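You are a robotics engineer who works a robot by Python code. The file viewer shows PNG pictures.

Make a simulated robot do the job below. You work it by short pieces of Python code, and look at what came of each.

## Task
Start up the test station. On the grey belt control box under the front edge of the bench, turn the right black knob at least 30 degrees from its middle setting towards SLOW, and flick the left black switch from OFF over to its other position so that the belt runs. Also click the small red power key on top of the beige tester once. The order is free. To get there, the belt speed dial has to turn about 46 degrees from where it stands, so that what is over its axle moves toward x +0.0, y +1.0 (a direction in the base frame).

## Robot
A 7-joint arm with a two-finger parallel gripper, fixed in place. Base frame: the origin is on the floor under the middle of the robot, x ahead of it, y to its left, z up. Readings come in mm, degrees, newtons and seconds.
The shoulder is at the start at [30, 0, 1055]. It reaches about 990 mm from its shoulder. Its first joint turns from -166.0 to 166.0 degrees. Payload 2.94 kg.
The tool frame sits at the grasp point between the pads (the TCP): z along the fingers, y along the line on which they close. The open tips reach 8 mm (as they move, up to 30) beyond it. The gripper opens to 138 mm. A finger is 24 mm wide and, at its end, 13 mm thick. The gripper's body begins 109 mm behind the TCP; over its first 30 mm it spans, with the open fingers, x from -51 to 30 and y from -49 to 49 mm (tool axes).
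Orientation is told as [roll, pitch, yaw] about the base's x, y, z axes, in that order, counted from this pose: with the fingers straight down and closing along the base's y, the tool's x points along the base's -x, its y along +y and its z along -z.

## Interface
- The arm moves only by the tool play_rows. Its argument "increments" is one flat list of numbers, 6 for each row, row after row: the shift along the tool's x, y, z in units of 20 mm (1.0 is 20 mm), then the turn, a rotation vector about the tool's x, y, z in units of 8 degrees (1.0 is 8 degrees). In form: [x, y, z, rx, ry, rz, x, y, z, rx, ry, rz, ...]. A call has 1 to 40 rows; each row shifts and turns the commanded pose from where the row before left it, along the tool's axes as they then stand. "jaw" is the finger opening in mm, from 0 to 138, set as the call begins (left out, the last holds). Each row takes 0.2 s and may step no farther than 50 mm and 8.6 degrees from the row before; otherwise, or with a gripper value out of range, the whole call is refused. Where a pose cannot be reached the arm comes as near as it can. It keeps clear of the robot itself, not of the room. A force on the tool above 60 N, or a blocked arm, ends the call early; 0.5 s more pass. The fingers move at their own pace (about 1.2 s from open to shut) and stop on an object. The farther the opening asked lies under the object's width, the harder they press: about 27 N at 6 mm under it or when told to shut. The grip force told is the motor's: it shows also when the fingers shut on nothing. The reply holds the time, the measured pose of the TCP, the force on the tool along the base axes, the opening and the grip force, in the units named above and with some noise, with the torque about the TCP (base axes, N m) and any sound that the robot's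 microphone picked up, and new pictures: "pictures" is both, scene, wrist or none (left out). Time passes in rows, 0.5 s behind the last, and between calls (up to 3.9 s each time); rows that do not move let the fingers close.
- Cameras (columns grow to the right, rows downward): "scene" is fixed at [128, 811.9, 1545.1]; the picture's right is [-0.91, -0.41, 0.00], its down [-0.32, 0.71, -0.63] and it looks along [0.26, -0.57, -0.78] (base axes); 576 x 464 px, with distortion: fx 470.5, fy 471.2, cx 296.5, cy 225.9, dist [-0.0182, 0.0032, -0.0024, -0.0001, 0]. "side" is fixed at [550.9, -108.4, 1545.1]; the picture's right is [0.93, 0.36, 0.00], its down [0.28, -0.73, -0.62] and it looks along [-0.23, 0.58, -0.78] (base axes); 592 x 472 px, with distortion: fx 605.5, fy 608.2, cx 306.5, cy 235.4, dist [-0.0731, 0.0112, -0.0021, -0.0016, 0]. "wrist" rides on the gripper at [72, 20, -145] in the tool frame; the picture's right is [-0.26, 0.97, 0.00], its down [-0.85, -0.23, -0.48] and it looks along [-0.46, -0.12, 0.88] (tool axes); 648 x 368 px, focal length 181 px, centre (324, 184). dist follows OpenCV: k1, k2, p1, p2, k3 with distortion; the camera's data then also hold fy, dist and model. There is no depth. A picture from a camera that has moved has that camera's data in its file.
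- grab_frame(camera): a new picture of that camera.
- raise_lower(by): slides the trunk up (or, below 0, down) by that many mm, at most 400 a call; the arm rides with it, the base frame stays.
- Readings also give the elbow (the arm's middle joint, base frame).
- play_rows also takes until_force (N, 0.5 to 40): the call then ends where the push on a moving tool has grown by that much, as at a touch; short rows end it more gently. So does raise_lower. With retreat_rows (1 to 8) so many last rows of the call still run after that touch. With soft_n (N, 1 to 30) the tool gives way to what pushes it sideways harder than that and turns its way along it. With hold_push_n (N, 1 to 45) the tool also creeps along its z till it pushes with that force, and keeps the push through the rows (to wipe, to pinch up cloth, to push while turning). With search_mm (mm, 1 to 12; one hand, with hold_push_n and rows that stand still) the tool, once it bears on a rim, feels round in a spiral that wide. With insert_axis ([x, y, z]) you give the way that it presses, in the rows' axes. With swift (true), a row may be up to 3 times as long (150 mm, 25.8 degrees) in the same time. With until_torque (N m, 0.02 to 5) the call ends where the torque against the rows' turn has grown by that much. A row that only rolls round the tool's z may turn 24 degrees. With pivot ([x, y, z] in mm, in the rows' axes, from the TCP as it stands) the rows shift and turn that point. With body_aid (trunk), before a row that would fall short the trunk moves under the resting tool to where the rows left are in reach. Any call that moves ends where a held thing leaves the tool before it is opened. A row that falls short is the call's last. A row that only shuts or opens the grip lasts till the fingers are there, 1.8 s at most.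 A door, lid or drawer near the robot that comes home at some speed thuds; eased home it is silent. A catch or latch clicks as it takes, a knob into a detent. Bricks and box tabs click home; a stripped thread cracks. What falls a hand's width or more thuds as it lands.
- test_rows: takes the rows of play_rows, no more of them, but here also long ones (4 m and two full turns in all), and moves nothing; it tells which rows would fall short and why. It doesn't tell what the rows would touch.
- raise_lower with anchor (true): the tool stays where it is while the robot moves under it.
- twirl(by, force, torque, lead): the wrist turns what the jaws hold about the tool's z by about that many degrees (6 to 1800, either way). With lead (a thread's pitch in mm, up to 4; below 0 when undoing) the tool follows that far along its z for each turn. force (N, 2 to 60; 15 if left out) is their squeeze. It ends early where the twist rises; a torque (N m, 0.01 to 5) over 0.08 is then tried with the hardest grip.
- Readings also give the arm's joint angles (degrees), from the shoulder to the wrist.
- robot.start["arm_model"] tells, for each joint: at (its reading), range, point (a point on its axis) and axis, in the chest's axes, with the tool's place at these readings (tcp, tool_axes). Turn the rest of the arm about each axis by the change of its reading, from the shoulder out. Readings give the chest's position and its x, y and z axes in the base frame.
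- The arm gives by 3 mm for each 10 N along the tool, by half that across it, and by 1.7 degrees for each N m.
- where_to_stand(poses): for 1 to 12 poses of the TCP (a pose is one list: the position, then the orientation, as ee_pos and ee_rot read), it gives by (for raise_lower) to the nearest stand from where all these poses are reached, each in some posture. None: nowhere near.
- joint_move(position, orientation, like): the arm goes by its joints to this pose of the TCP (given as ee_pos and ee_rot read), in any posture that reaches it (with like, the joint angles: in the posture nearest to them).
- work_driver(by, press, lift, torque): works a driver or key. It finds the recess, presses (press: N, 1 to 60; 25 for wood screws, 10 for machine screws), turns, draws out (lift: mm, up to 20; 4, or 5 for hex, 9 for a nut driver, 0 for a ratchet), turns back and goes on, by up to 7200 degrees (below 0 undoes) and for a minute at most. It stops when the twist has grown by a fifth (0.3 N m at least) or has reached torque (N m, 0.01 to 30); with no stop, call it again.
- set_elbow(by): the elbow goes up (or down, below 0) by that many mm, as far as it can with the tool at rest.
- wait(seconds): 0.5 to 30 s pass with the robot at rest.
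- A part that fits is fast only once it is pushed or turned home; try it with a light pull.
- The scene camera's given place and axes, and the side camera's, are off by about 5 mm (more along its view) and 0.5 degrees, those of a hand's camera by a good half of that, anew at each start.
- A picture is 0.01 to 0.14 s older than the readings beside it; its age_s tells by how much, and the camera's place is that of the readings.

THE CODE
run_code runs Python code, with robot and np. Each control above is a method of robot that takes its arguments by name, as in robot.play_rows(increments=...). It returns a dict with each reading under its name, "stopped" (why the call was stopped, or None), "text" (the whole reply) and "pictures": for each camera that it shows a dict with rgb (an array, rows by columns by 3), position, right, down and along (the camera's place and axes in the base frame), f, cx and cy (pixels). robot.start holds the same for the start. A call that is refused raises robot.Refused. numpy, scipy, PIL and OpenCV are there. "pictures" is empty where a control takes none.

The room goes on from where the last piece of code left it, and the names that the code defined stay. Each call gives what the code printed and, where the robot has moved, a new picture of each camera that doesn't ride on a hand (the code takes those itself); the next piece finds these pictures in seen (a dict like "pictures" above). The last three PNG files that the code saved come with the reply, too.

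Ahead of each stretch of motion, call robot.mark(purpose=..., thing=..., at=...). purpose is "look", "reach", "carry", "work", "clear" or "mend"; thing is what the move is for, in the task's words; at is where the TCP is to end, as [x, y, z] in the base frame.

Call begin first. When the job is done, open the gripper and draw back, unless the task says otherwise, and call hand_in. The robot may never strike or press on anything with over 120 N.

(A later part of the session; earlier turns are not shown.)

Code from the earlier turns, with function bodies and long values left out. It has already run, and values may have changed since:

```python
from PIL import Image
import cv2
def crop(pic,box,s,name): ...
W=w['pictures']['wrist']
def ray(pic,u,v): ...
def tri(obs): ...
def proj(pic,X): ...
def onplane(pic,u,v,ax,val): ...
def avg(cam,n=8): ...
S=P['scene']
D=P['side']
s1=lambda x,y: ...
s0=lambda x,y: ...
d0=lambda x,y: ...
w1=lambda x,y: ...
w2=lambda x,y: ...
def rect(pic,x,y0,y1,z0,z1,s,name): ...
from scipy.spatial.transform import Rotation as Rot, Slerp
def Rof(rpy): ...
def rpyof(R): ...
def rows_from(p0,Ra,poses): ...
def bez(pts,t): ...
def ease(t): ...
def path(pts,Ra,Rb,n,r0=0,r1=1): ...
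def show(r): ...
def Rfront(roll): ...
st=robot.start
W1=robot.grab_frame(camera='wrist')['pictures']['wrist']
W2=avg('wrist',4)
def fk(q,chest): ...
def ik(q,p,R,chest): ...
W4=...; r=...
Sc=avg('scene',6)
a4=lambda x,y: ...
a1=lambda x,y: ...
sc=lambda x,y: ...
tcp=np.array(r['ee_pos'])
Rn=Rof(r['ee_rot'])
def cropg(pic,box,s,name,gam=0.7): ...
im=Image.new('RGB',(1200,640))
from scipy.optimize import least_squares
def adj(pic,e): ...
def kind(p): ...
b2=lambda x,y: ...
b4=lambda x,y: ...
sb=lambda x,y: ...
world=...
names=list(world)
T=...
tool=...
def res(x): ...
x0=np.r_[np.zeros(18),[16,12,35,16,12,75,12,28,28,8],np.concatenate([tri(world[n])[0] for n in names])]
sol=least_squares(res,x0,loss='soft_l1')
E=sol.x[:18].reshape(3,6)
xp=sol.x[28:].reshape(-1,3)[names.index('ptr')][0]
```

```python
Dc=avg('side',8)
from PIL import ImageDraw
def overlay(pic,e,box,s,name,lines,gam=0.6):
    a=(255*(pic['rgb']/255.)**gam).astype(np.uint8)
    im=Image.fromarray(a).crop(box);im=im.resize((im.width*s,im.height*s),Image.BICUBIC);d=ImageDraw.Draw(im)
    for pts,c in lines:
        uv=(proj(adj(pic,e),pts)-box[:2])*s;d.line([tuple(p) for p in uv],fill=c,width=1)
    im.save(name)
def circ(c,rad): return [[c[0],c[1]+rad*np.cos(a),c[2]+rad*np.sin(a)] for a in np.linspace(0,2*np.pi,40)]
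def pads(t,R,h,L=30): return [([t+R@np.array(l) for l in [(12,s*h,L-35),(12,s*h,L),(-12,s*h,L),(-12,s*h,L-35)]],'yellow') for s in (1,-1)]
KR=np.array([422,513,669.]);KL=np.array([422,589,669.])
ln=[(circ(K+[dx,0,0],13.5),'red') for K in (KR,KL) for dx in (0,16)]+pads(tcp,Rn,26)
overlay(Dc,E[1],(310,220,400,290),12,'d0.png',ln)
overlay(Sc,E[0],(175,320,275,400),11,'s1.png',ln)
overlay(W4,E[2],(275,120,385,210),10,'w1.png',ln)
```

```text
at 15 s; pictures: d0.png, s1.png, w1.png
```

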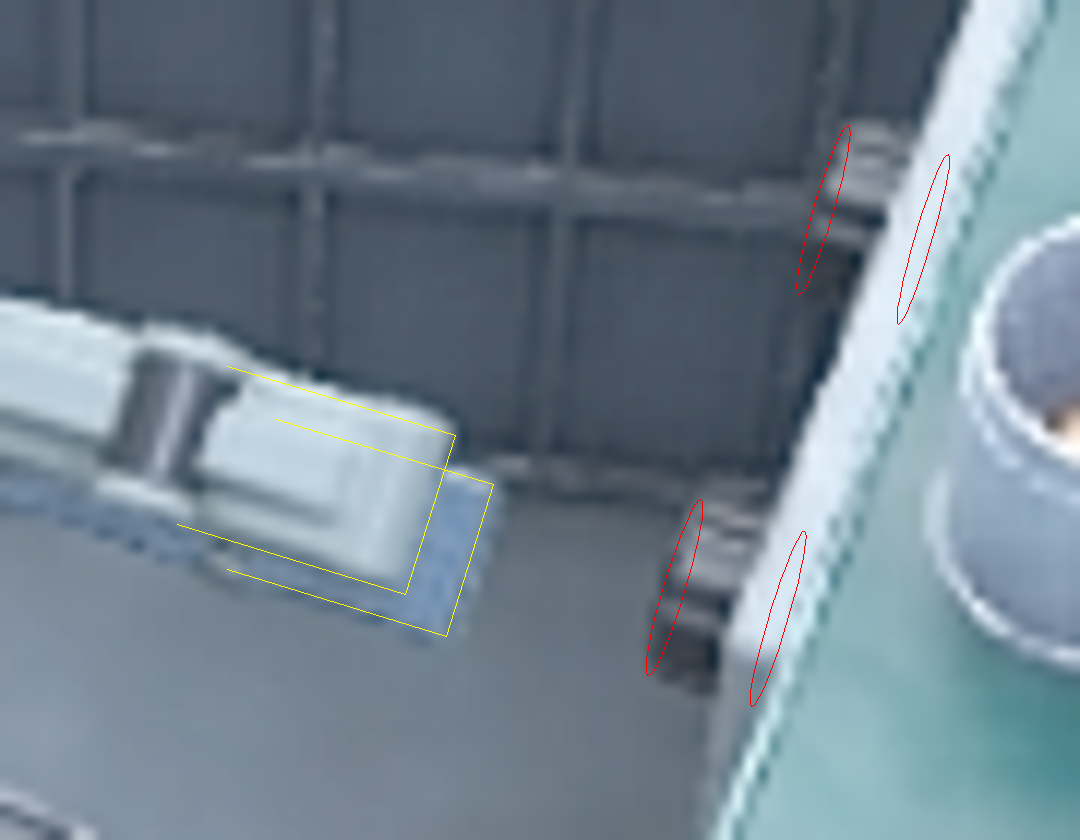

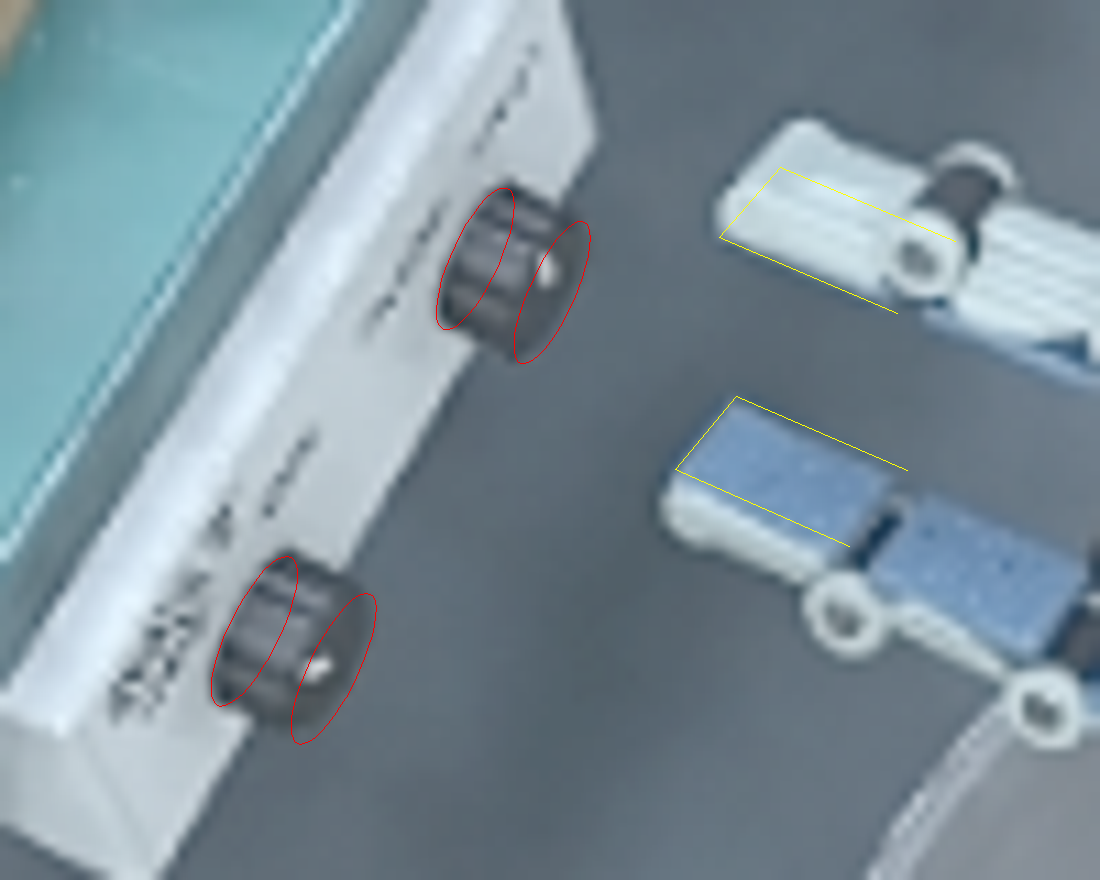

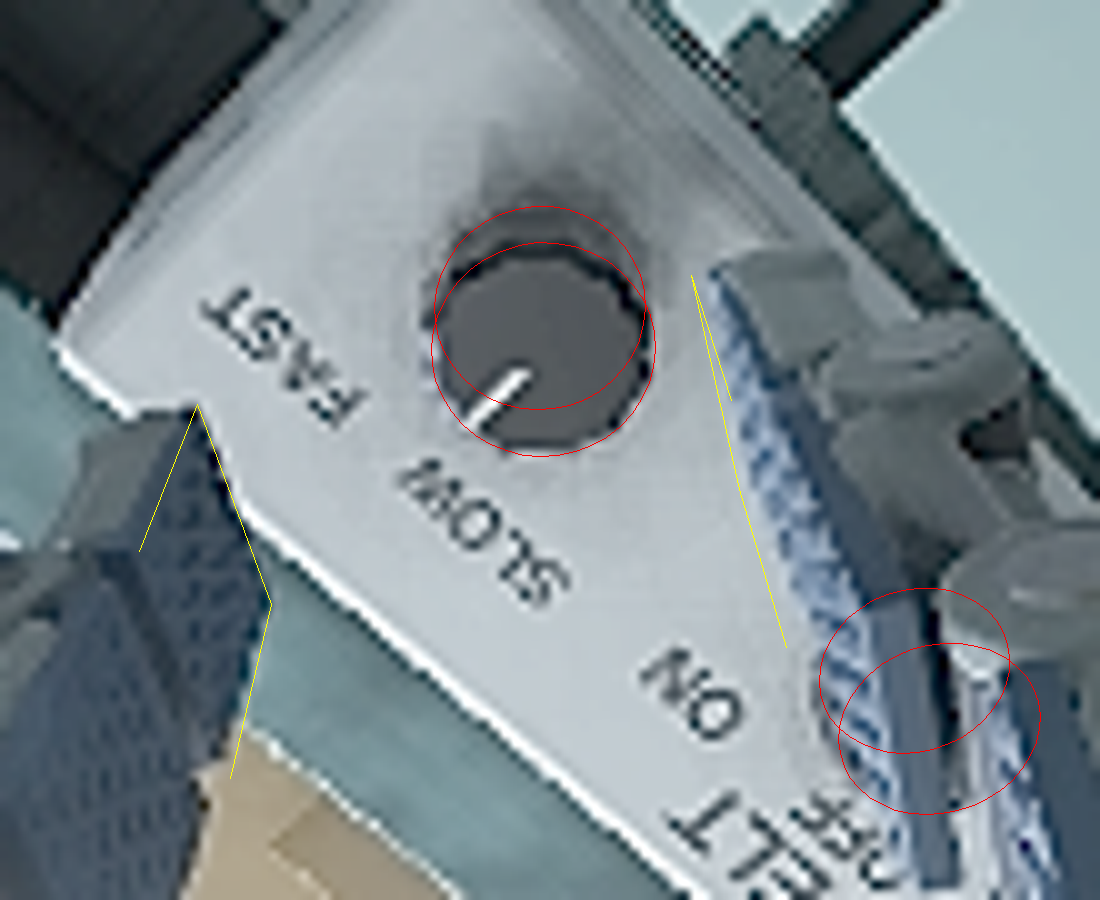

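```python
robot.mark(purpose='reach',thing='right black knob (belt speed)',at=[404.5,513,669])
ps=path([r['ee_pos'],[372,513,669],[385,513,669],[404.5,513,669]],Rof(r['ee_rot']),Rfront(-60),6)
r=robot.play_rows(increments=rows_from(r['ee_pos'],Rof(r['ee_rot']),ps),jaw=44,pictures='wrist');show(r)
W5=avg('wrist',4);Dc=avg('side',4);Sc=avg('scene',4)
tcp=np.array(r['ee_pos']);Rn=Rof(r['ee_rot'])
ln=[(circ(K+[dx,0,0],13.5),'red') for K in (KR,KL) for dx in (0,16)]+pads(tcp,Rn,22)
overlay(Dc,E[1],(310,220,400,290),12,'d0.png',ln)
overlay(Sc,E[0],(175,320,275,400),11,'s1.png',ln)
overlay(W5,E[2],(270,120,400,230),8,'w1.png',ln)
print(Rn.round(3))
```

```text
time_s: 16.3
ee_pos: [406.7, 511.7, 667.8]
ee_rot: [-90.0, -30.1, 89.9]
force: [-1.0, -0.3, 0.3]
torque: [0.01, 0.0, 0.02]
grip_width: 44.2
finger_force: 0.0
joint angles: [-96.9, 70.1, -25.4, 88.7, -82.4, 67.3, 95.9]
elbow: [0.2, 346.4, 948.5]
joints allow a turn about the tool's z of: [70.0, -260.0]
trunk travel left (down, up): [-77.0, 377.0]
chest position: [-0.4, 0.4, 857.4]
chest axes: [[1.0, 0.0, 0.0], [0.0, 1.0, 0.0], [0.0, 0.0, 1.0]]
[[-0.002  0.001  1.   ]
 [-0.865  0.502 -0.002]
 [-0.502 -0.865 -0.   ]]
at 16 s; pictures: scene, side, d0.png, s1.png, w1.png
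```

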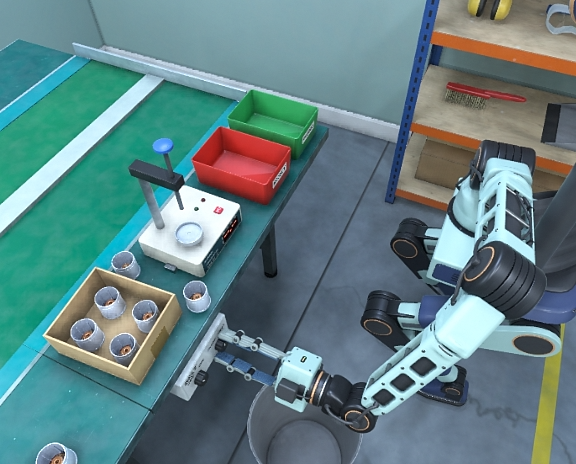

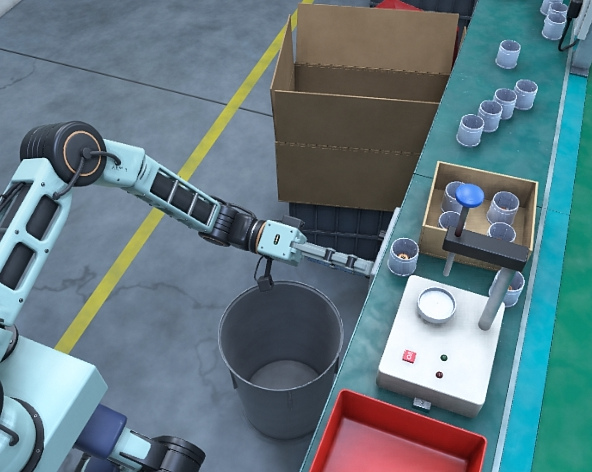

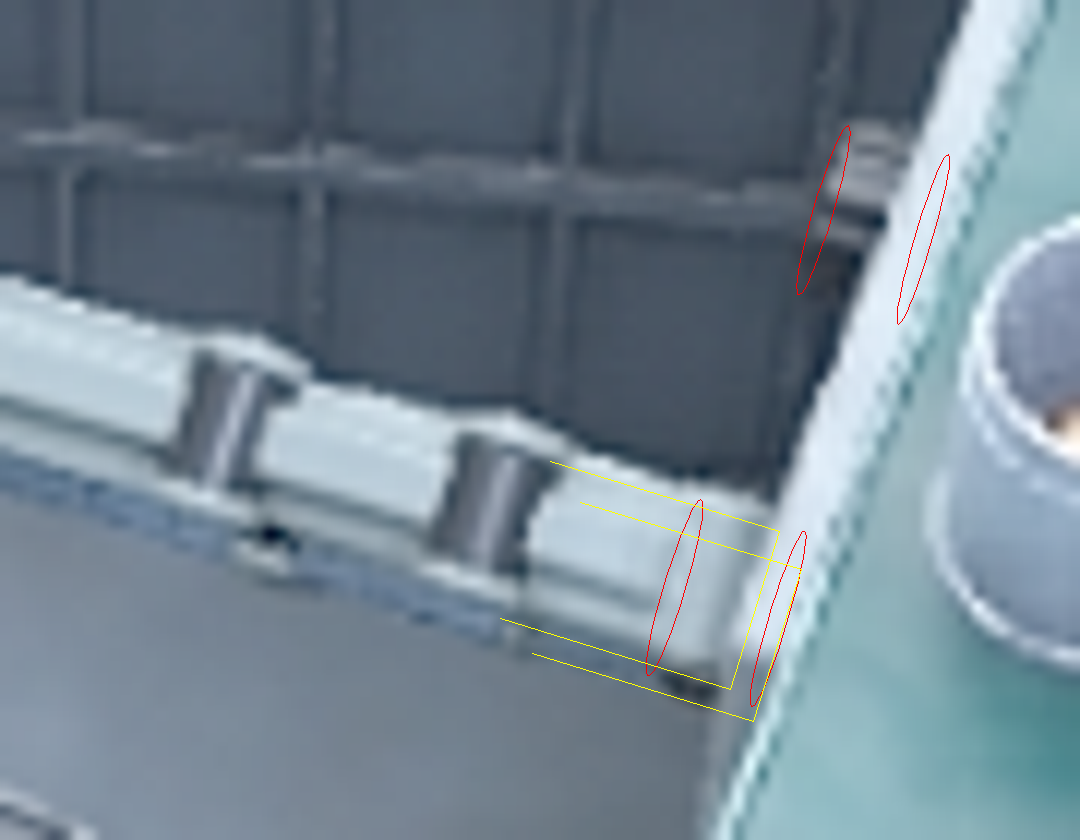

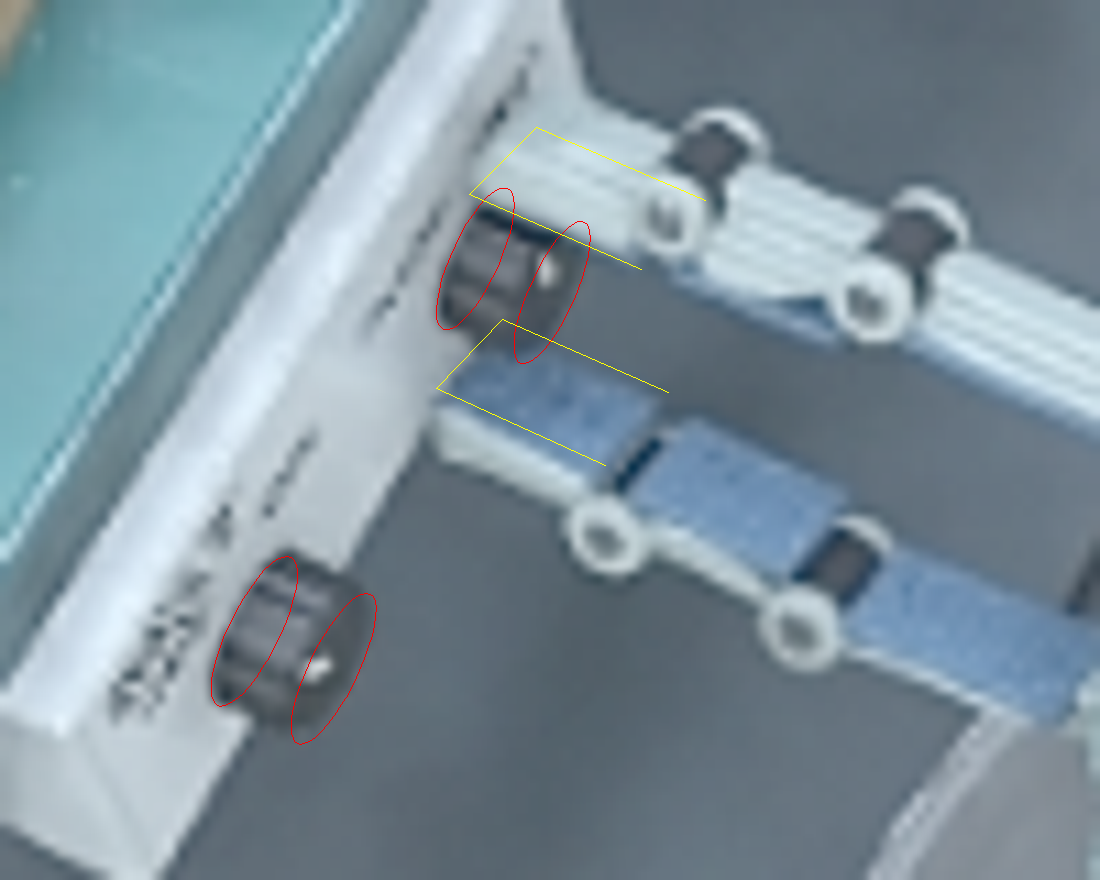

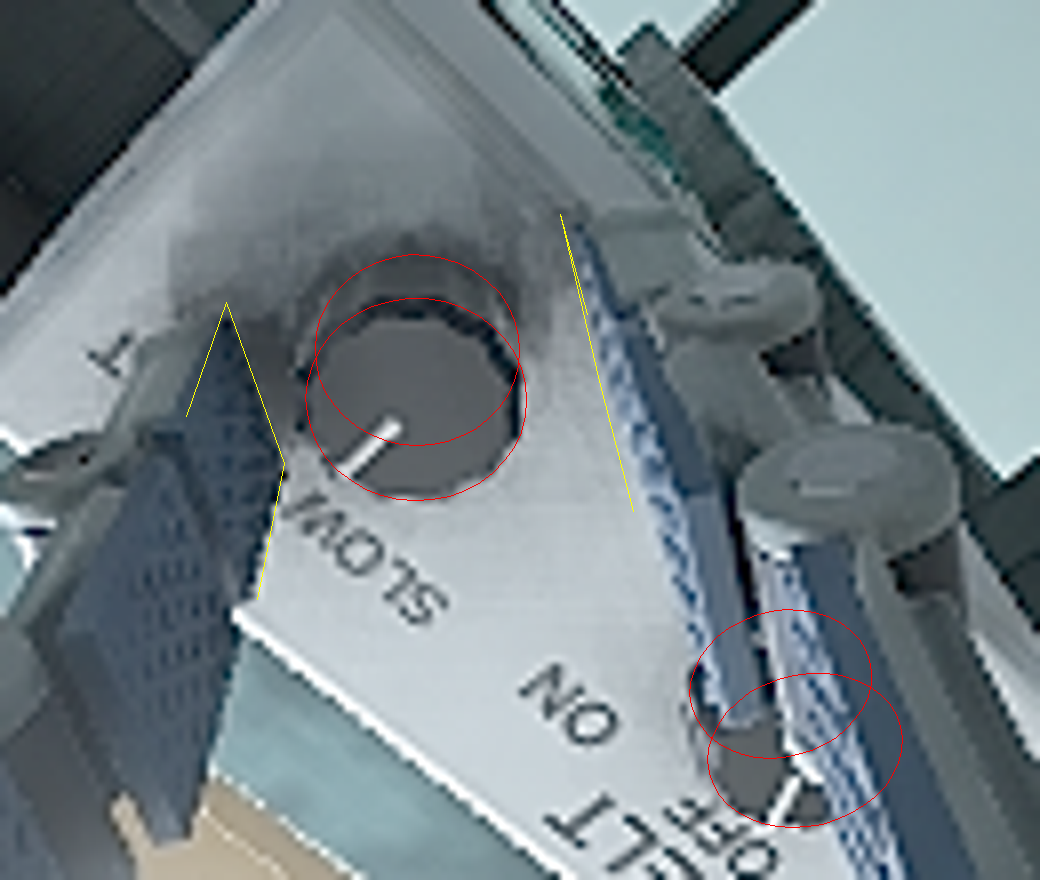

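```python
rect(adj(W5,E[2]),422,490,615,640,710,9,'r0.png')
robot.mark(purpose='work',thing='right black knob (belt speed)',at=[405,513,669])
rows=rows_from(r['ee_pos'],Rof(r['ee_rot']),[([405,512.8,669],Rof(r['ee_rot']))])+[0]*18
r=robot.play_rows(increments=rows,jaw=20,pictures='wrist');show(r)
W6=avg('wrist',4)
tcp=np.array(r['ee_pos']);Rn=Rof(r['ee_rot'])
overlay(W6,E[2],(270,120,400,230),8,'w1.png',[(circ(K+[dx,0,0],13.5),'red') for K in (KR,KL) for dx in (0,16)])
```

```text
time_s: 17.4
ee_pos: [405.0, 512.6, 669.1]
ee_rot: [-90.1, -30.1, 89.9]
force: [3.7, -1.0, 2.0]
mean force: [2.98, -1.16, 1.56]
torque: [0.01, 0.03, 0.05]
grip_width: 28.1
finger_force: 26.7
joint angles: [-96.9, 70.0, -25.4, 88.7, -82.2, 67.5, 95.7]
elbow: [3.4, 346.0, 949.2]
joints allow a turn about the tool's z of: [70.0, -260.0]
trunk travel left (down, up): [-77.0, 377.0]
chest position: [-0.4, 0.3, 857.4]
chest axes: [[1.0, 0.0, -0.0001], [0.0, 1.0, 0.0003], [0.0001, -0.0003, 1.0]]
at 17 s; pictures: scene, side, r0.png, w1.png
```

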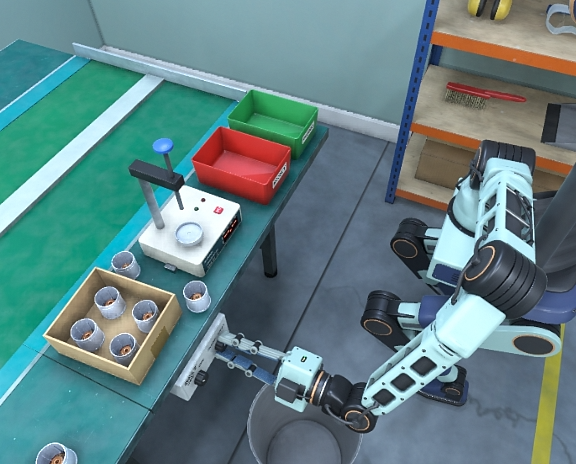

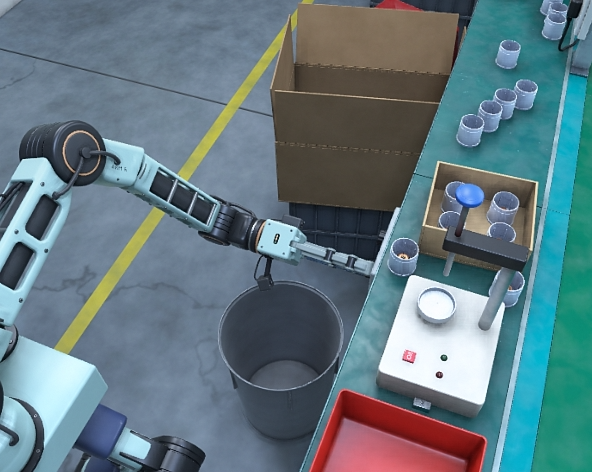

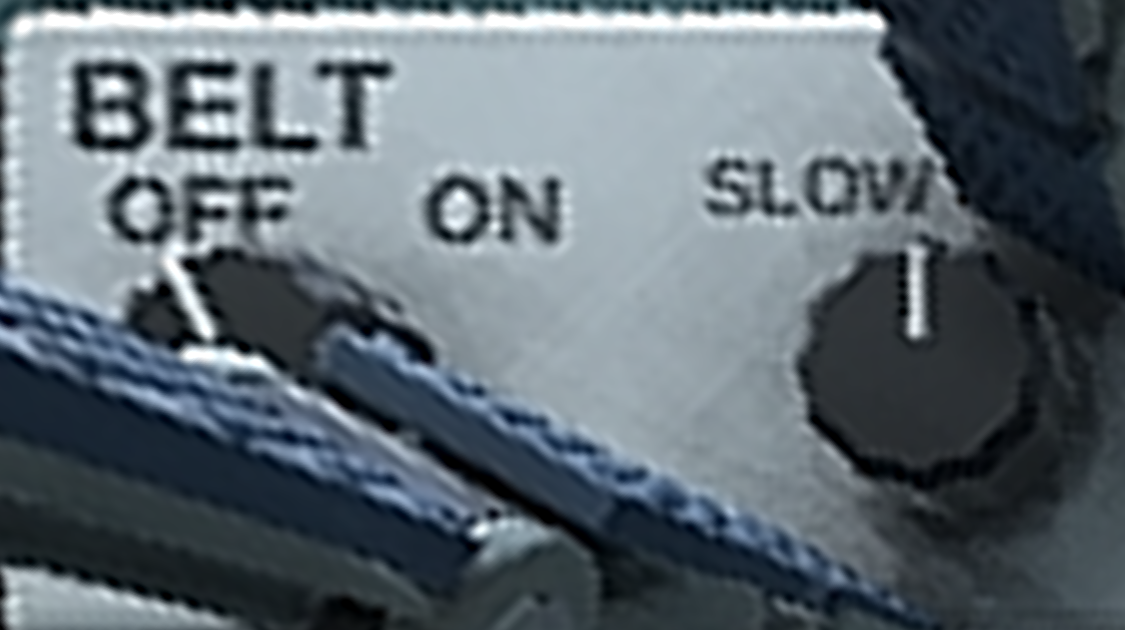

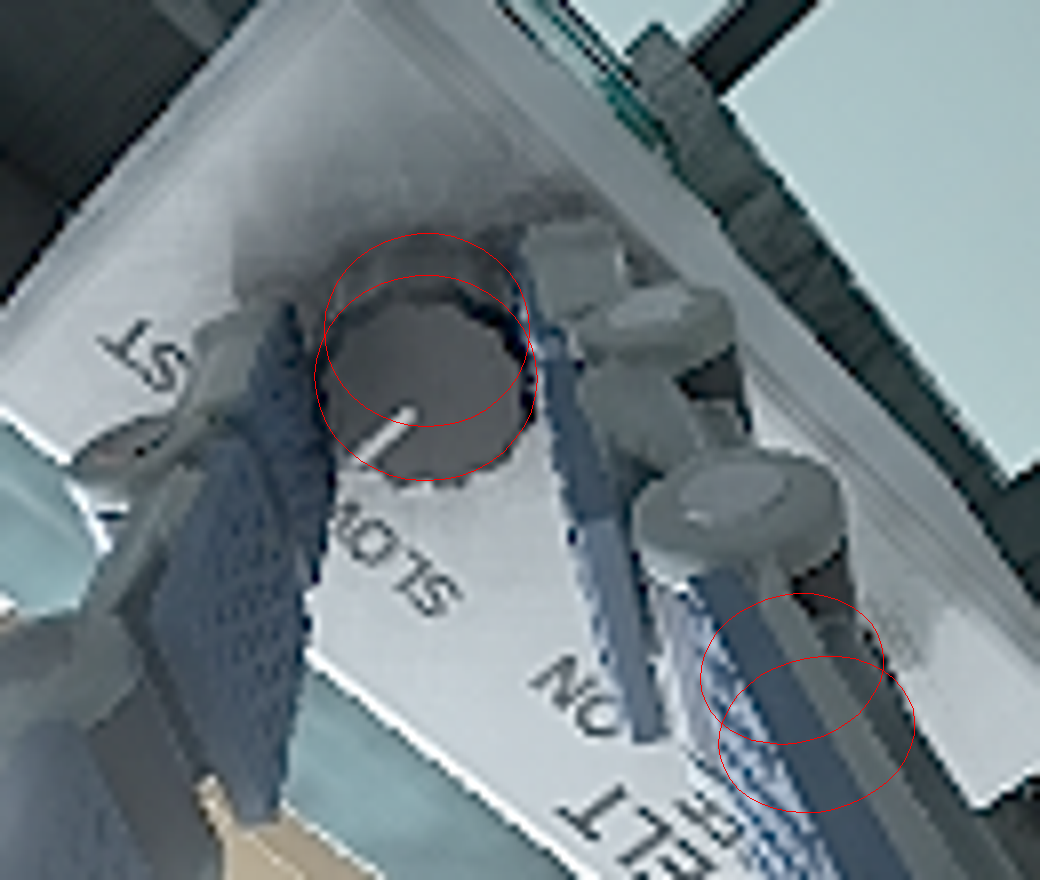

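```python
steps=[4,7,8,8,8,7,4.5]
rows=sum([[0,0,0,0,0,-s/8] for s in steps],[])
r=robot.play_rows(increments=rows,until_torque=0.6,pictures='wrist');show(r)
W7=avg('wrist',4)
def rollof(r):
    R=Rof(r['ee_rot']);return np.degrees(np.arctan2(R[2,1],R[1,1]))
print('roll',rollof(r))
rect(adj(W7,E[2]),422,480,615,635,710,8,'r0.png');
```

```text
time_s: 19.1
ee_pos: [404.9, 512.7, 669.4]
ee_rot: [-90.3, 16.2, 89.3]
force: [3.0, -0.1, 3.2]
torque: [-0.03, 0.01, 0.0]
grip_width: 28.1
finger_force: 26.7
joint angles: [-95.6, 69.6, -23.5, 88.3, -83.4, 69.1, 49.3]
elbow: [12.6, 346.2, 954.5]
joints allow a turn about the tool's z of: [120.0, -220.0]
trunk travel left (down, up): [-77.0, 377.0]
chest position: [-0.4, 0.2, 857.4]
chest axes: [[1.0, 0.0, 0.0001], [0.0, 1.0, 0.0003], [-0.0001, -0.0003, 1.0]]
roll -106.2023739775934
at 19 s; pictures: scene, side, r0.png
```

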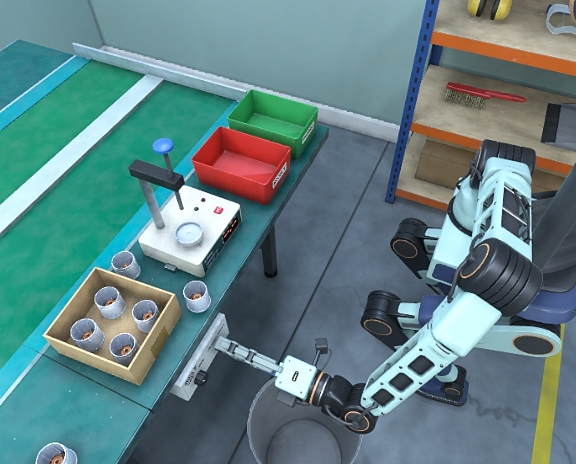

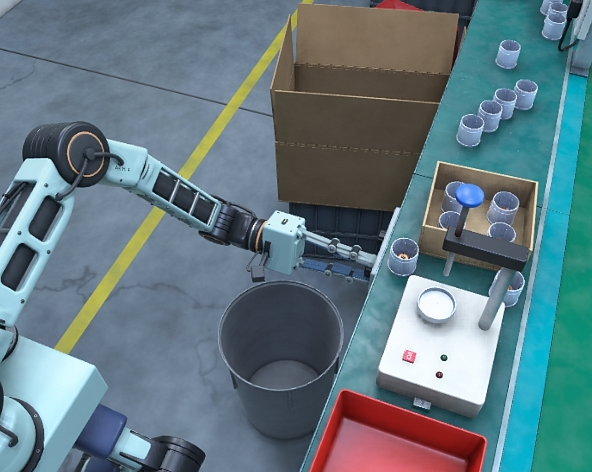

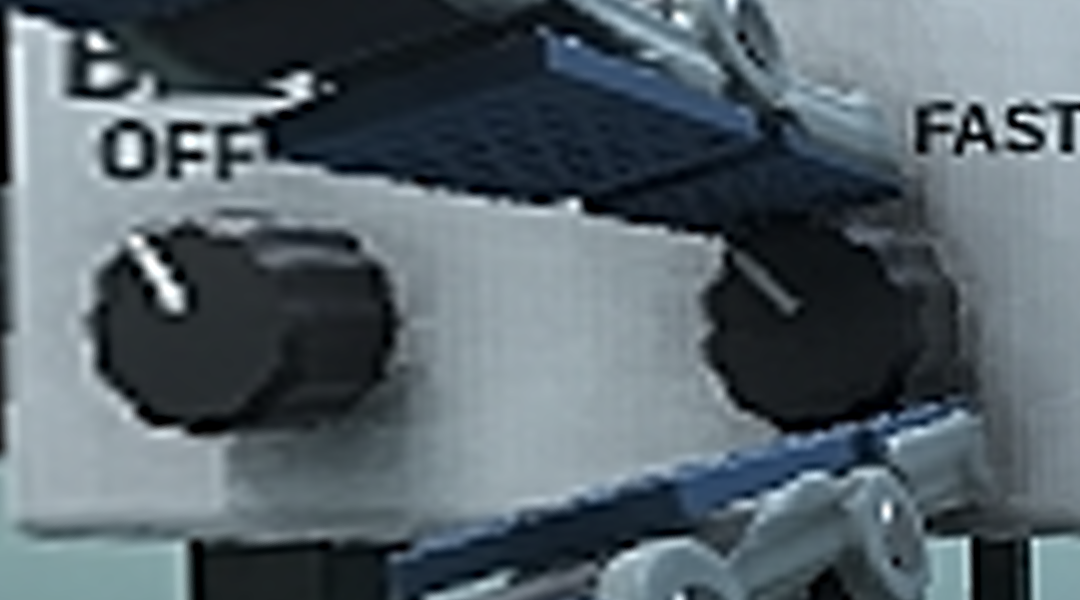

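```python
KL=np.array([422,589.5,669.])
robot.mark(purpose='reach',thing='left black switch (belt OFF/ON)',at=[404,589.5,669])
p0=np.array(r['ee_pos'])
ps=path([p0,[368,p0[1],669.3],[368,589.5,669],[404,589.5,669]],Rof(r['ee_rot']),Rfront(-106),10)
rows=[0]*18+rows_from(p0,Rof(r['ee_rot']),ps)
r=robot.play_rows(increments=rows,jaw=44,pictures='wrist');show(r)
W8=avg('wrist',4);Dc=avg('side',4);Sc=avg('scene',4)
tcp=np.array(r['ee_pos']);Rn=Rof(r['ee_rot'])
ln=[(circ(K+[dx,0,0],13.5),'red') for K in (KR,KL) for dx in (0,16)]+pads(tcp,Rn,22)
overlay(Sc,E[0],(175,320,275,410),10,'s1.png',ln)
overlay(W8,E[2],(260,60,400,210),7,'w1.png',ln)
rect(adj(W8,E[2]),422,480,615,635,710,8,'r0.png');
```

```text
time_s: 22.8
ee_pos: [402.1, 590.7, 667.1]
ee_rot: [-90.0, 16.3, 90.1]
force: [-0.3, -1.3, -0.3]
torque: [-0.02, -0.02, 0.0]
grip_width: 43.8
finger_force: 0.0
joint angles: [-92.4, 76.4, -21.3, 67.9, -79.7, 71.7, 35.8]
elbow: [28.1, 357.4, 909.6]
joints allow a turn about the tool's z of: [140.0, -200.0]
trunk travel left (down, up): [-77.0, 377.0]
chest position: [-0.4, 0.4, 857.4]
chest axes: [[1.0, 0.0, 0.0], [0.0, 1.0, 0.0], [0.0, 0.0, 1.0]]
at 23 s; pictures: scene, side, s1.png, w1.png, r0.png
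```

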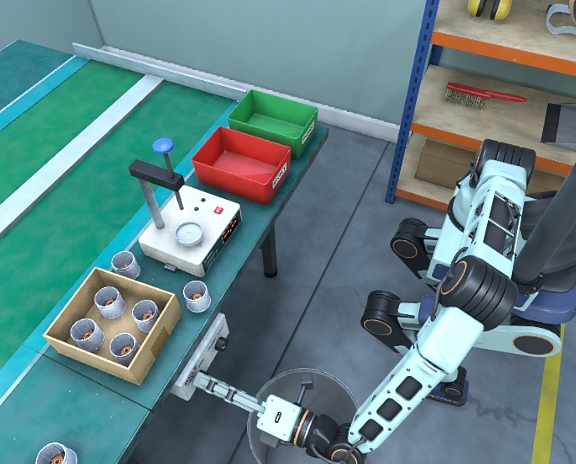

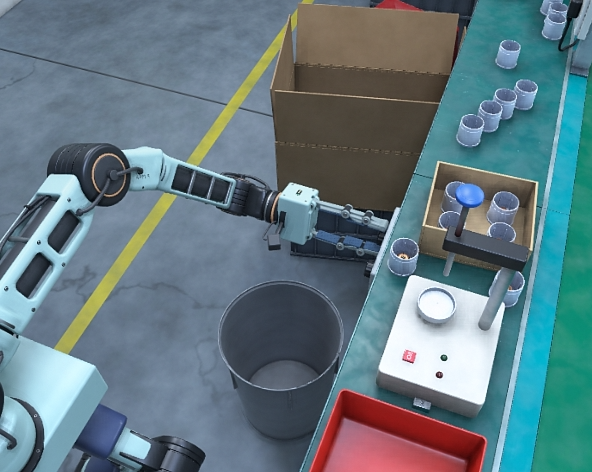

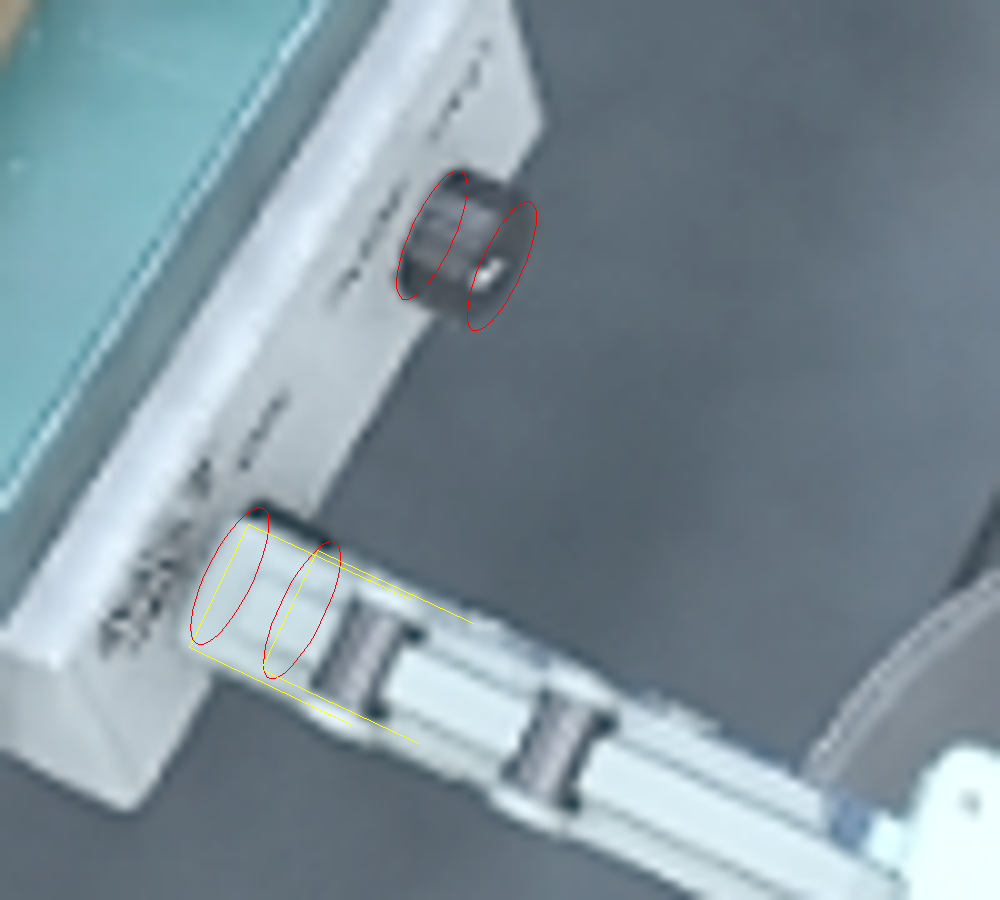

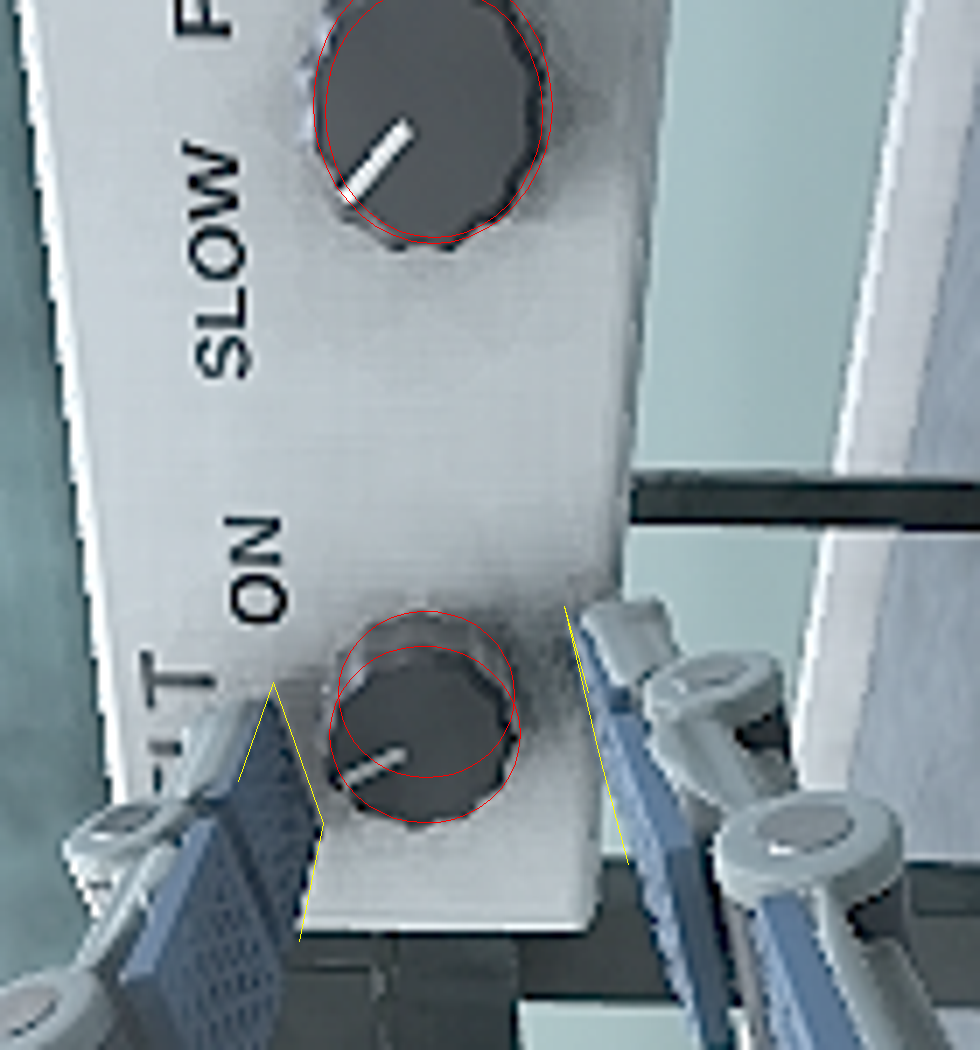

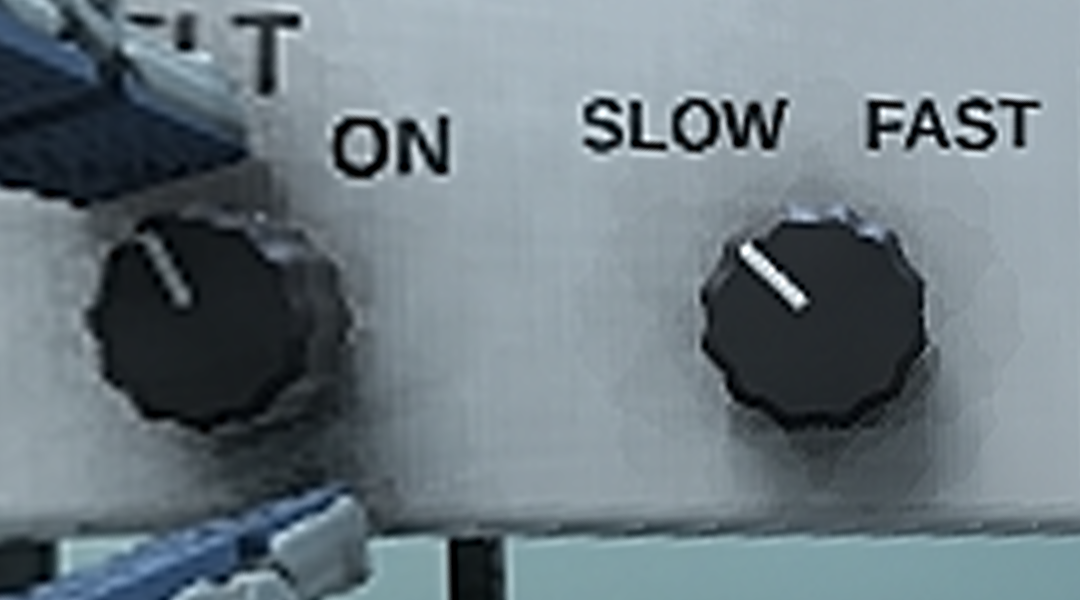

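```python
robot.mark(purpose='work',thing='left black switch (belt OFF/ON)',at=[404.5,589.7,669.3])
rows=rows_from(r['ee_pos'],Rof(r['ee_rot']),[([404.3,589.7,669.2],Rof(r['ee_rot']))])+[0]*18
r=robot.play_rows(increments=rows,jaw=20,pictures='wrist');show(r)
W9=avg('wrist',4);rect(adj(W9,E[2]),422,480,615,635,710,8,'r0.png');
Spre=avg('scene',4)
```

```text
time_s: 24.1
ee_pos: [405.1, 589.0, 669.4]
ee_rot: [-90.0, 16.4, 90.5]
force: [-1.4, 2.3, 1.3]
mean force: [-0.94, 1.82, 1.61]
torque: [-0.02, -0.1, 0.0]
grip_width: 27.2
finger_force: 26.3
joint angles: [-92.4, 75.8, -21.5, 68.8, -80.1, 71.1, 36.3]
elbow: [26.8, 359.0, 913.1]
joints allow a turn about the tool's z of: [140.0, -200.0]
trunk travel left (down, up): [-77.0, 377.0]
chest position: [-0.5, 0.4, 857.4]
chest axes: [[1.0, 0.0, 0.0002], [0.0, 1.0, 0.0], [-0.0002, 0.0, 1.0]]
at 24 s; pictures: scene, side, r0.png
```

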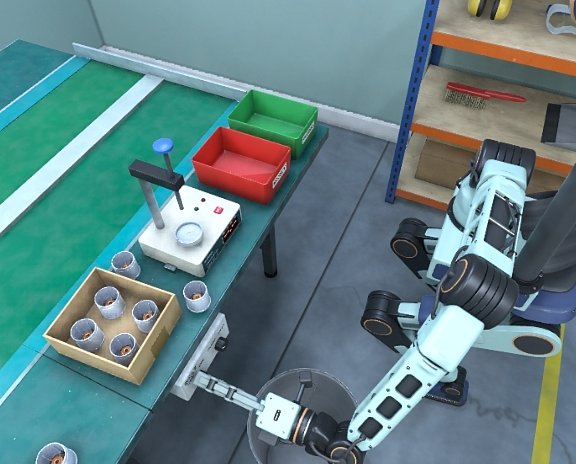

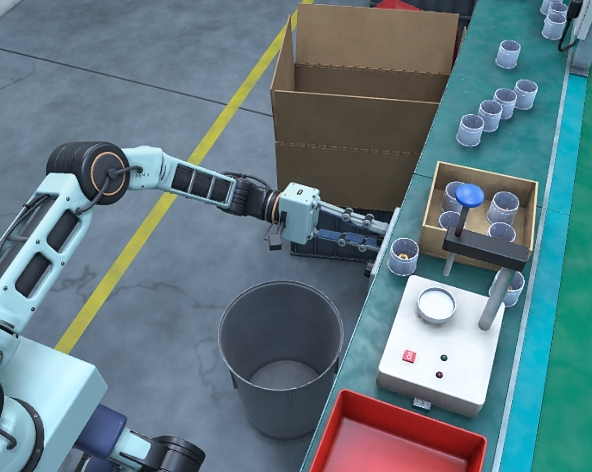

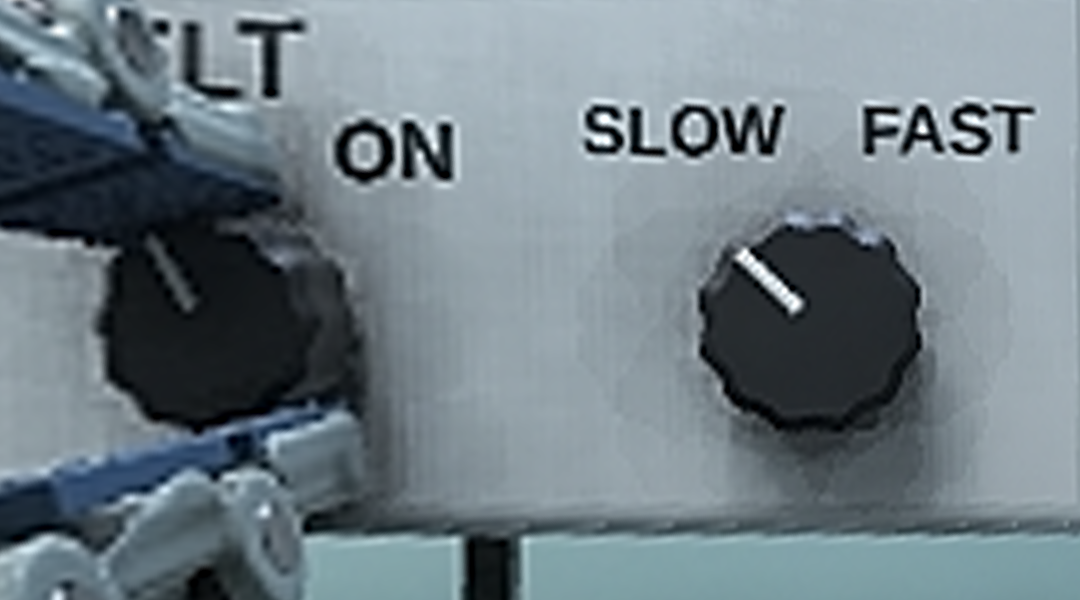

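```python
steps=[4,7,8,8,8,8,7,5,3,2]
rows=sum([[0,0,0,0,0,s/8] for s in steps],[])
r=robot.play_rows(increments=rows,until_torque=0.5,pictures='wrist');show(r)
print('roll',rollof(r))
W10=avg('wrist',4);rect(adj(W10,E[2]),422,480,625,635,710,8,'r0.png');
```

```text
time_s: 26.3
ee_pos: [405.2, 588.8, 670.9]
ee_rot: [-90.0, -43.7, 90.6]
force: [0.5, 3.9, 1.9]
torque: [0.02, -0.27, -0.02]
grip_width: 27.2
finger_force: 26.1
joint angles: [-94.2, 76.4, -24.8, 69.0, -77.4, 69.3, 95.9]
elbow: [19.0, 356.7, 909.3]
joints allow a turn about the tool's z of: [80.0, -260.0]
trunk travel left (down, up): [-77.0, 377.0]
chest position: [-0.5, 0.4, 857.4]
chest axes: [[1.0, 0.0, 0.0002], [0.0, 1.0, -0.0001], [-0.0002, 0.0001, 1.0]]
heard: click
roll -46.30156920603004
at 26 s; pictures: scene, side, r0.png
```

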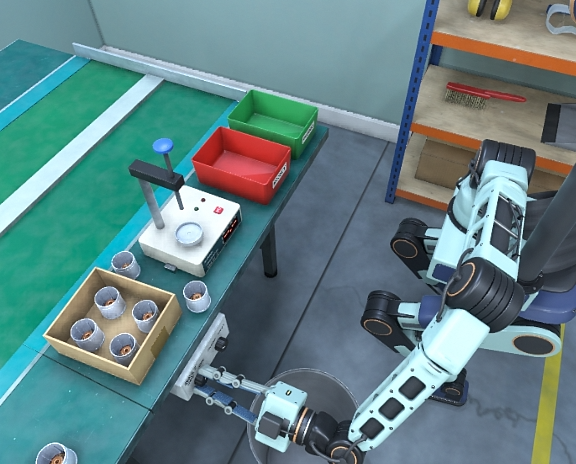

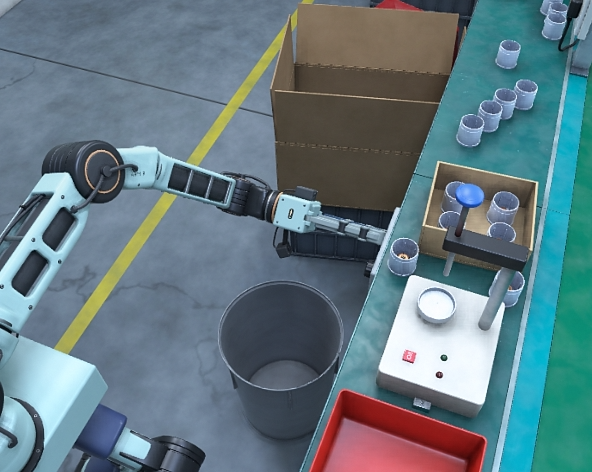

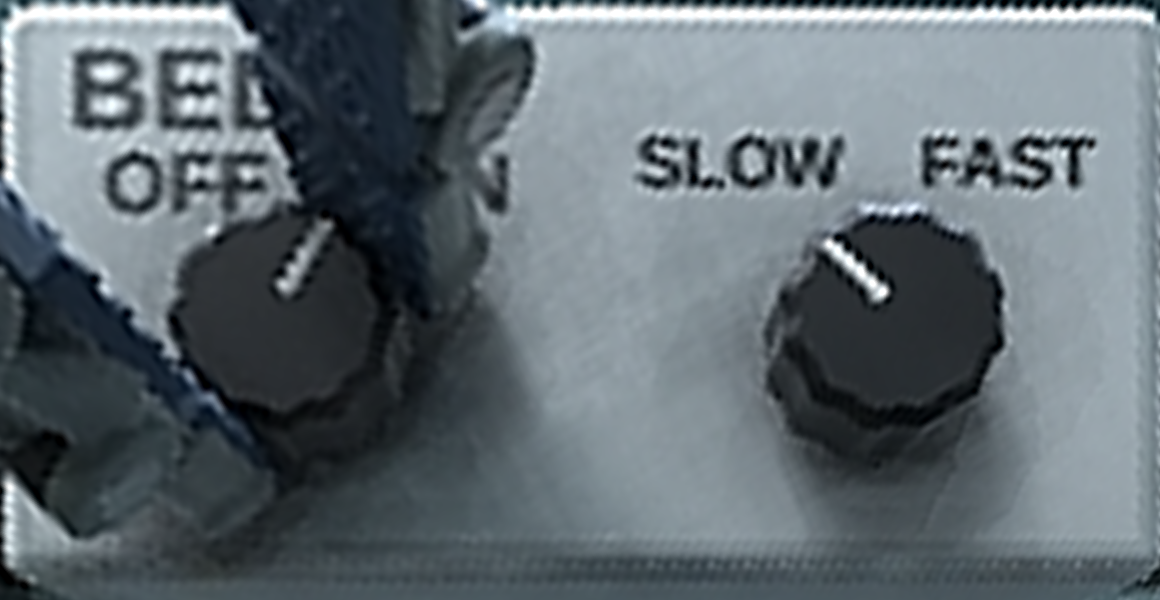

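```python
Sa1=avg('scene',4)
p0=np.array(r['ee_pos']);Rn=Rof(r['ee_rot'])
ps=path([p0,[360,p0[1],p0[2]],[305,580,685]],Rn,Rn,7)
rows=[0]*18+rows_from(p0,Rn,ps)
t=robot.test_rows(increments=rows)['text'];print(t)
if 'every row' in t:
    robot.mark(purpose='clear',thing='left black switch (belt OFF/ON)',at=[305,580,685])
    r=robot.play_rows(increments=rows,jaw=70,pictures='wrist');show(r)
    W11=avg('wrist',4);rect(adj(W11,E[2]),422,470,630,635,720,7,'r0.png')
    Sa2=avg('scene',4)
    def belt(p):
        xs=np.arange(1150,700,-1.);ys=np.arange(700,-300,-1.)
        Y,X=np.meshgrid(ys,xs);uv=proj(p,np.stack([X.ravel(),Y.ravel(),np.full(X.size,755)],1)).reshape(*X.shape,2).astype(np.float32)
        return cv2.remap(p['rgb'],uv[...,0],uv[...,1],cv2.INTER_CUBIC)
    ims=[belt(p) for p in (Spre,Sa1,Sa2)]
    gs=[]
    for im in ims:
        g=im[...,1].astype(np.float32);g=cv2.GaussianBlur(g,(0,0),2)-cv2.GaussianBlur(g,(0,0),25);gs.append(np.clip(128+g*12,0,255).astype(np.uint8)[150:])
    Image.fromarray(np.vstack(gs)).save('b.png')
    crop(Sa2,(130,170,260,290),6,'s1.png')
```

```text
every row is in reach
time_s: 29.1
ee_pos: [303.5, 578.8, 683.9]
ee_rot: [-89.5, -43.9, 90.2]
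force: [0.4, 0.0, 0.4]
torque: [0.0, 0.02, -0.06]
grip_width: 70.0
finger_force: 0.1
joint angles: [-103.4, 71.7, -21.8, 75.8, -73.1, 76.2, 97.1]
elbow: [-40.9, 343.5, 941.2]
joints allow a turn about the tool's z of: [50.0, -270.0]
trunk travel left (down, up): [-77.0, 377.0]
chest position: [-0.4, 0.4, 857.4]
chest axes: [[1.0, 0.0, 0.0], [0.0, 1.0, 0.0], [0.0, 0.0, 1.0]]
at 29 s; pictures: scene, side, r0.png, b.png, s1.png
```

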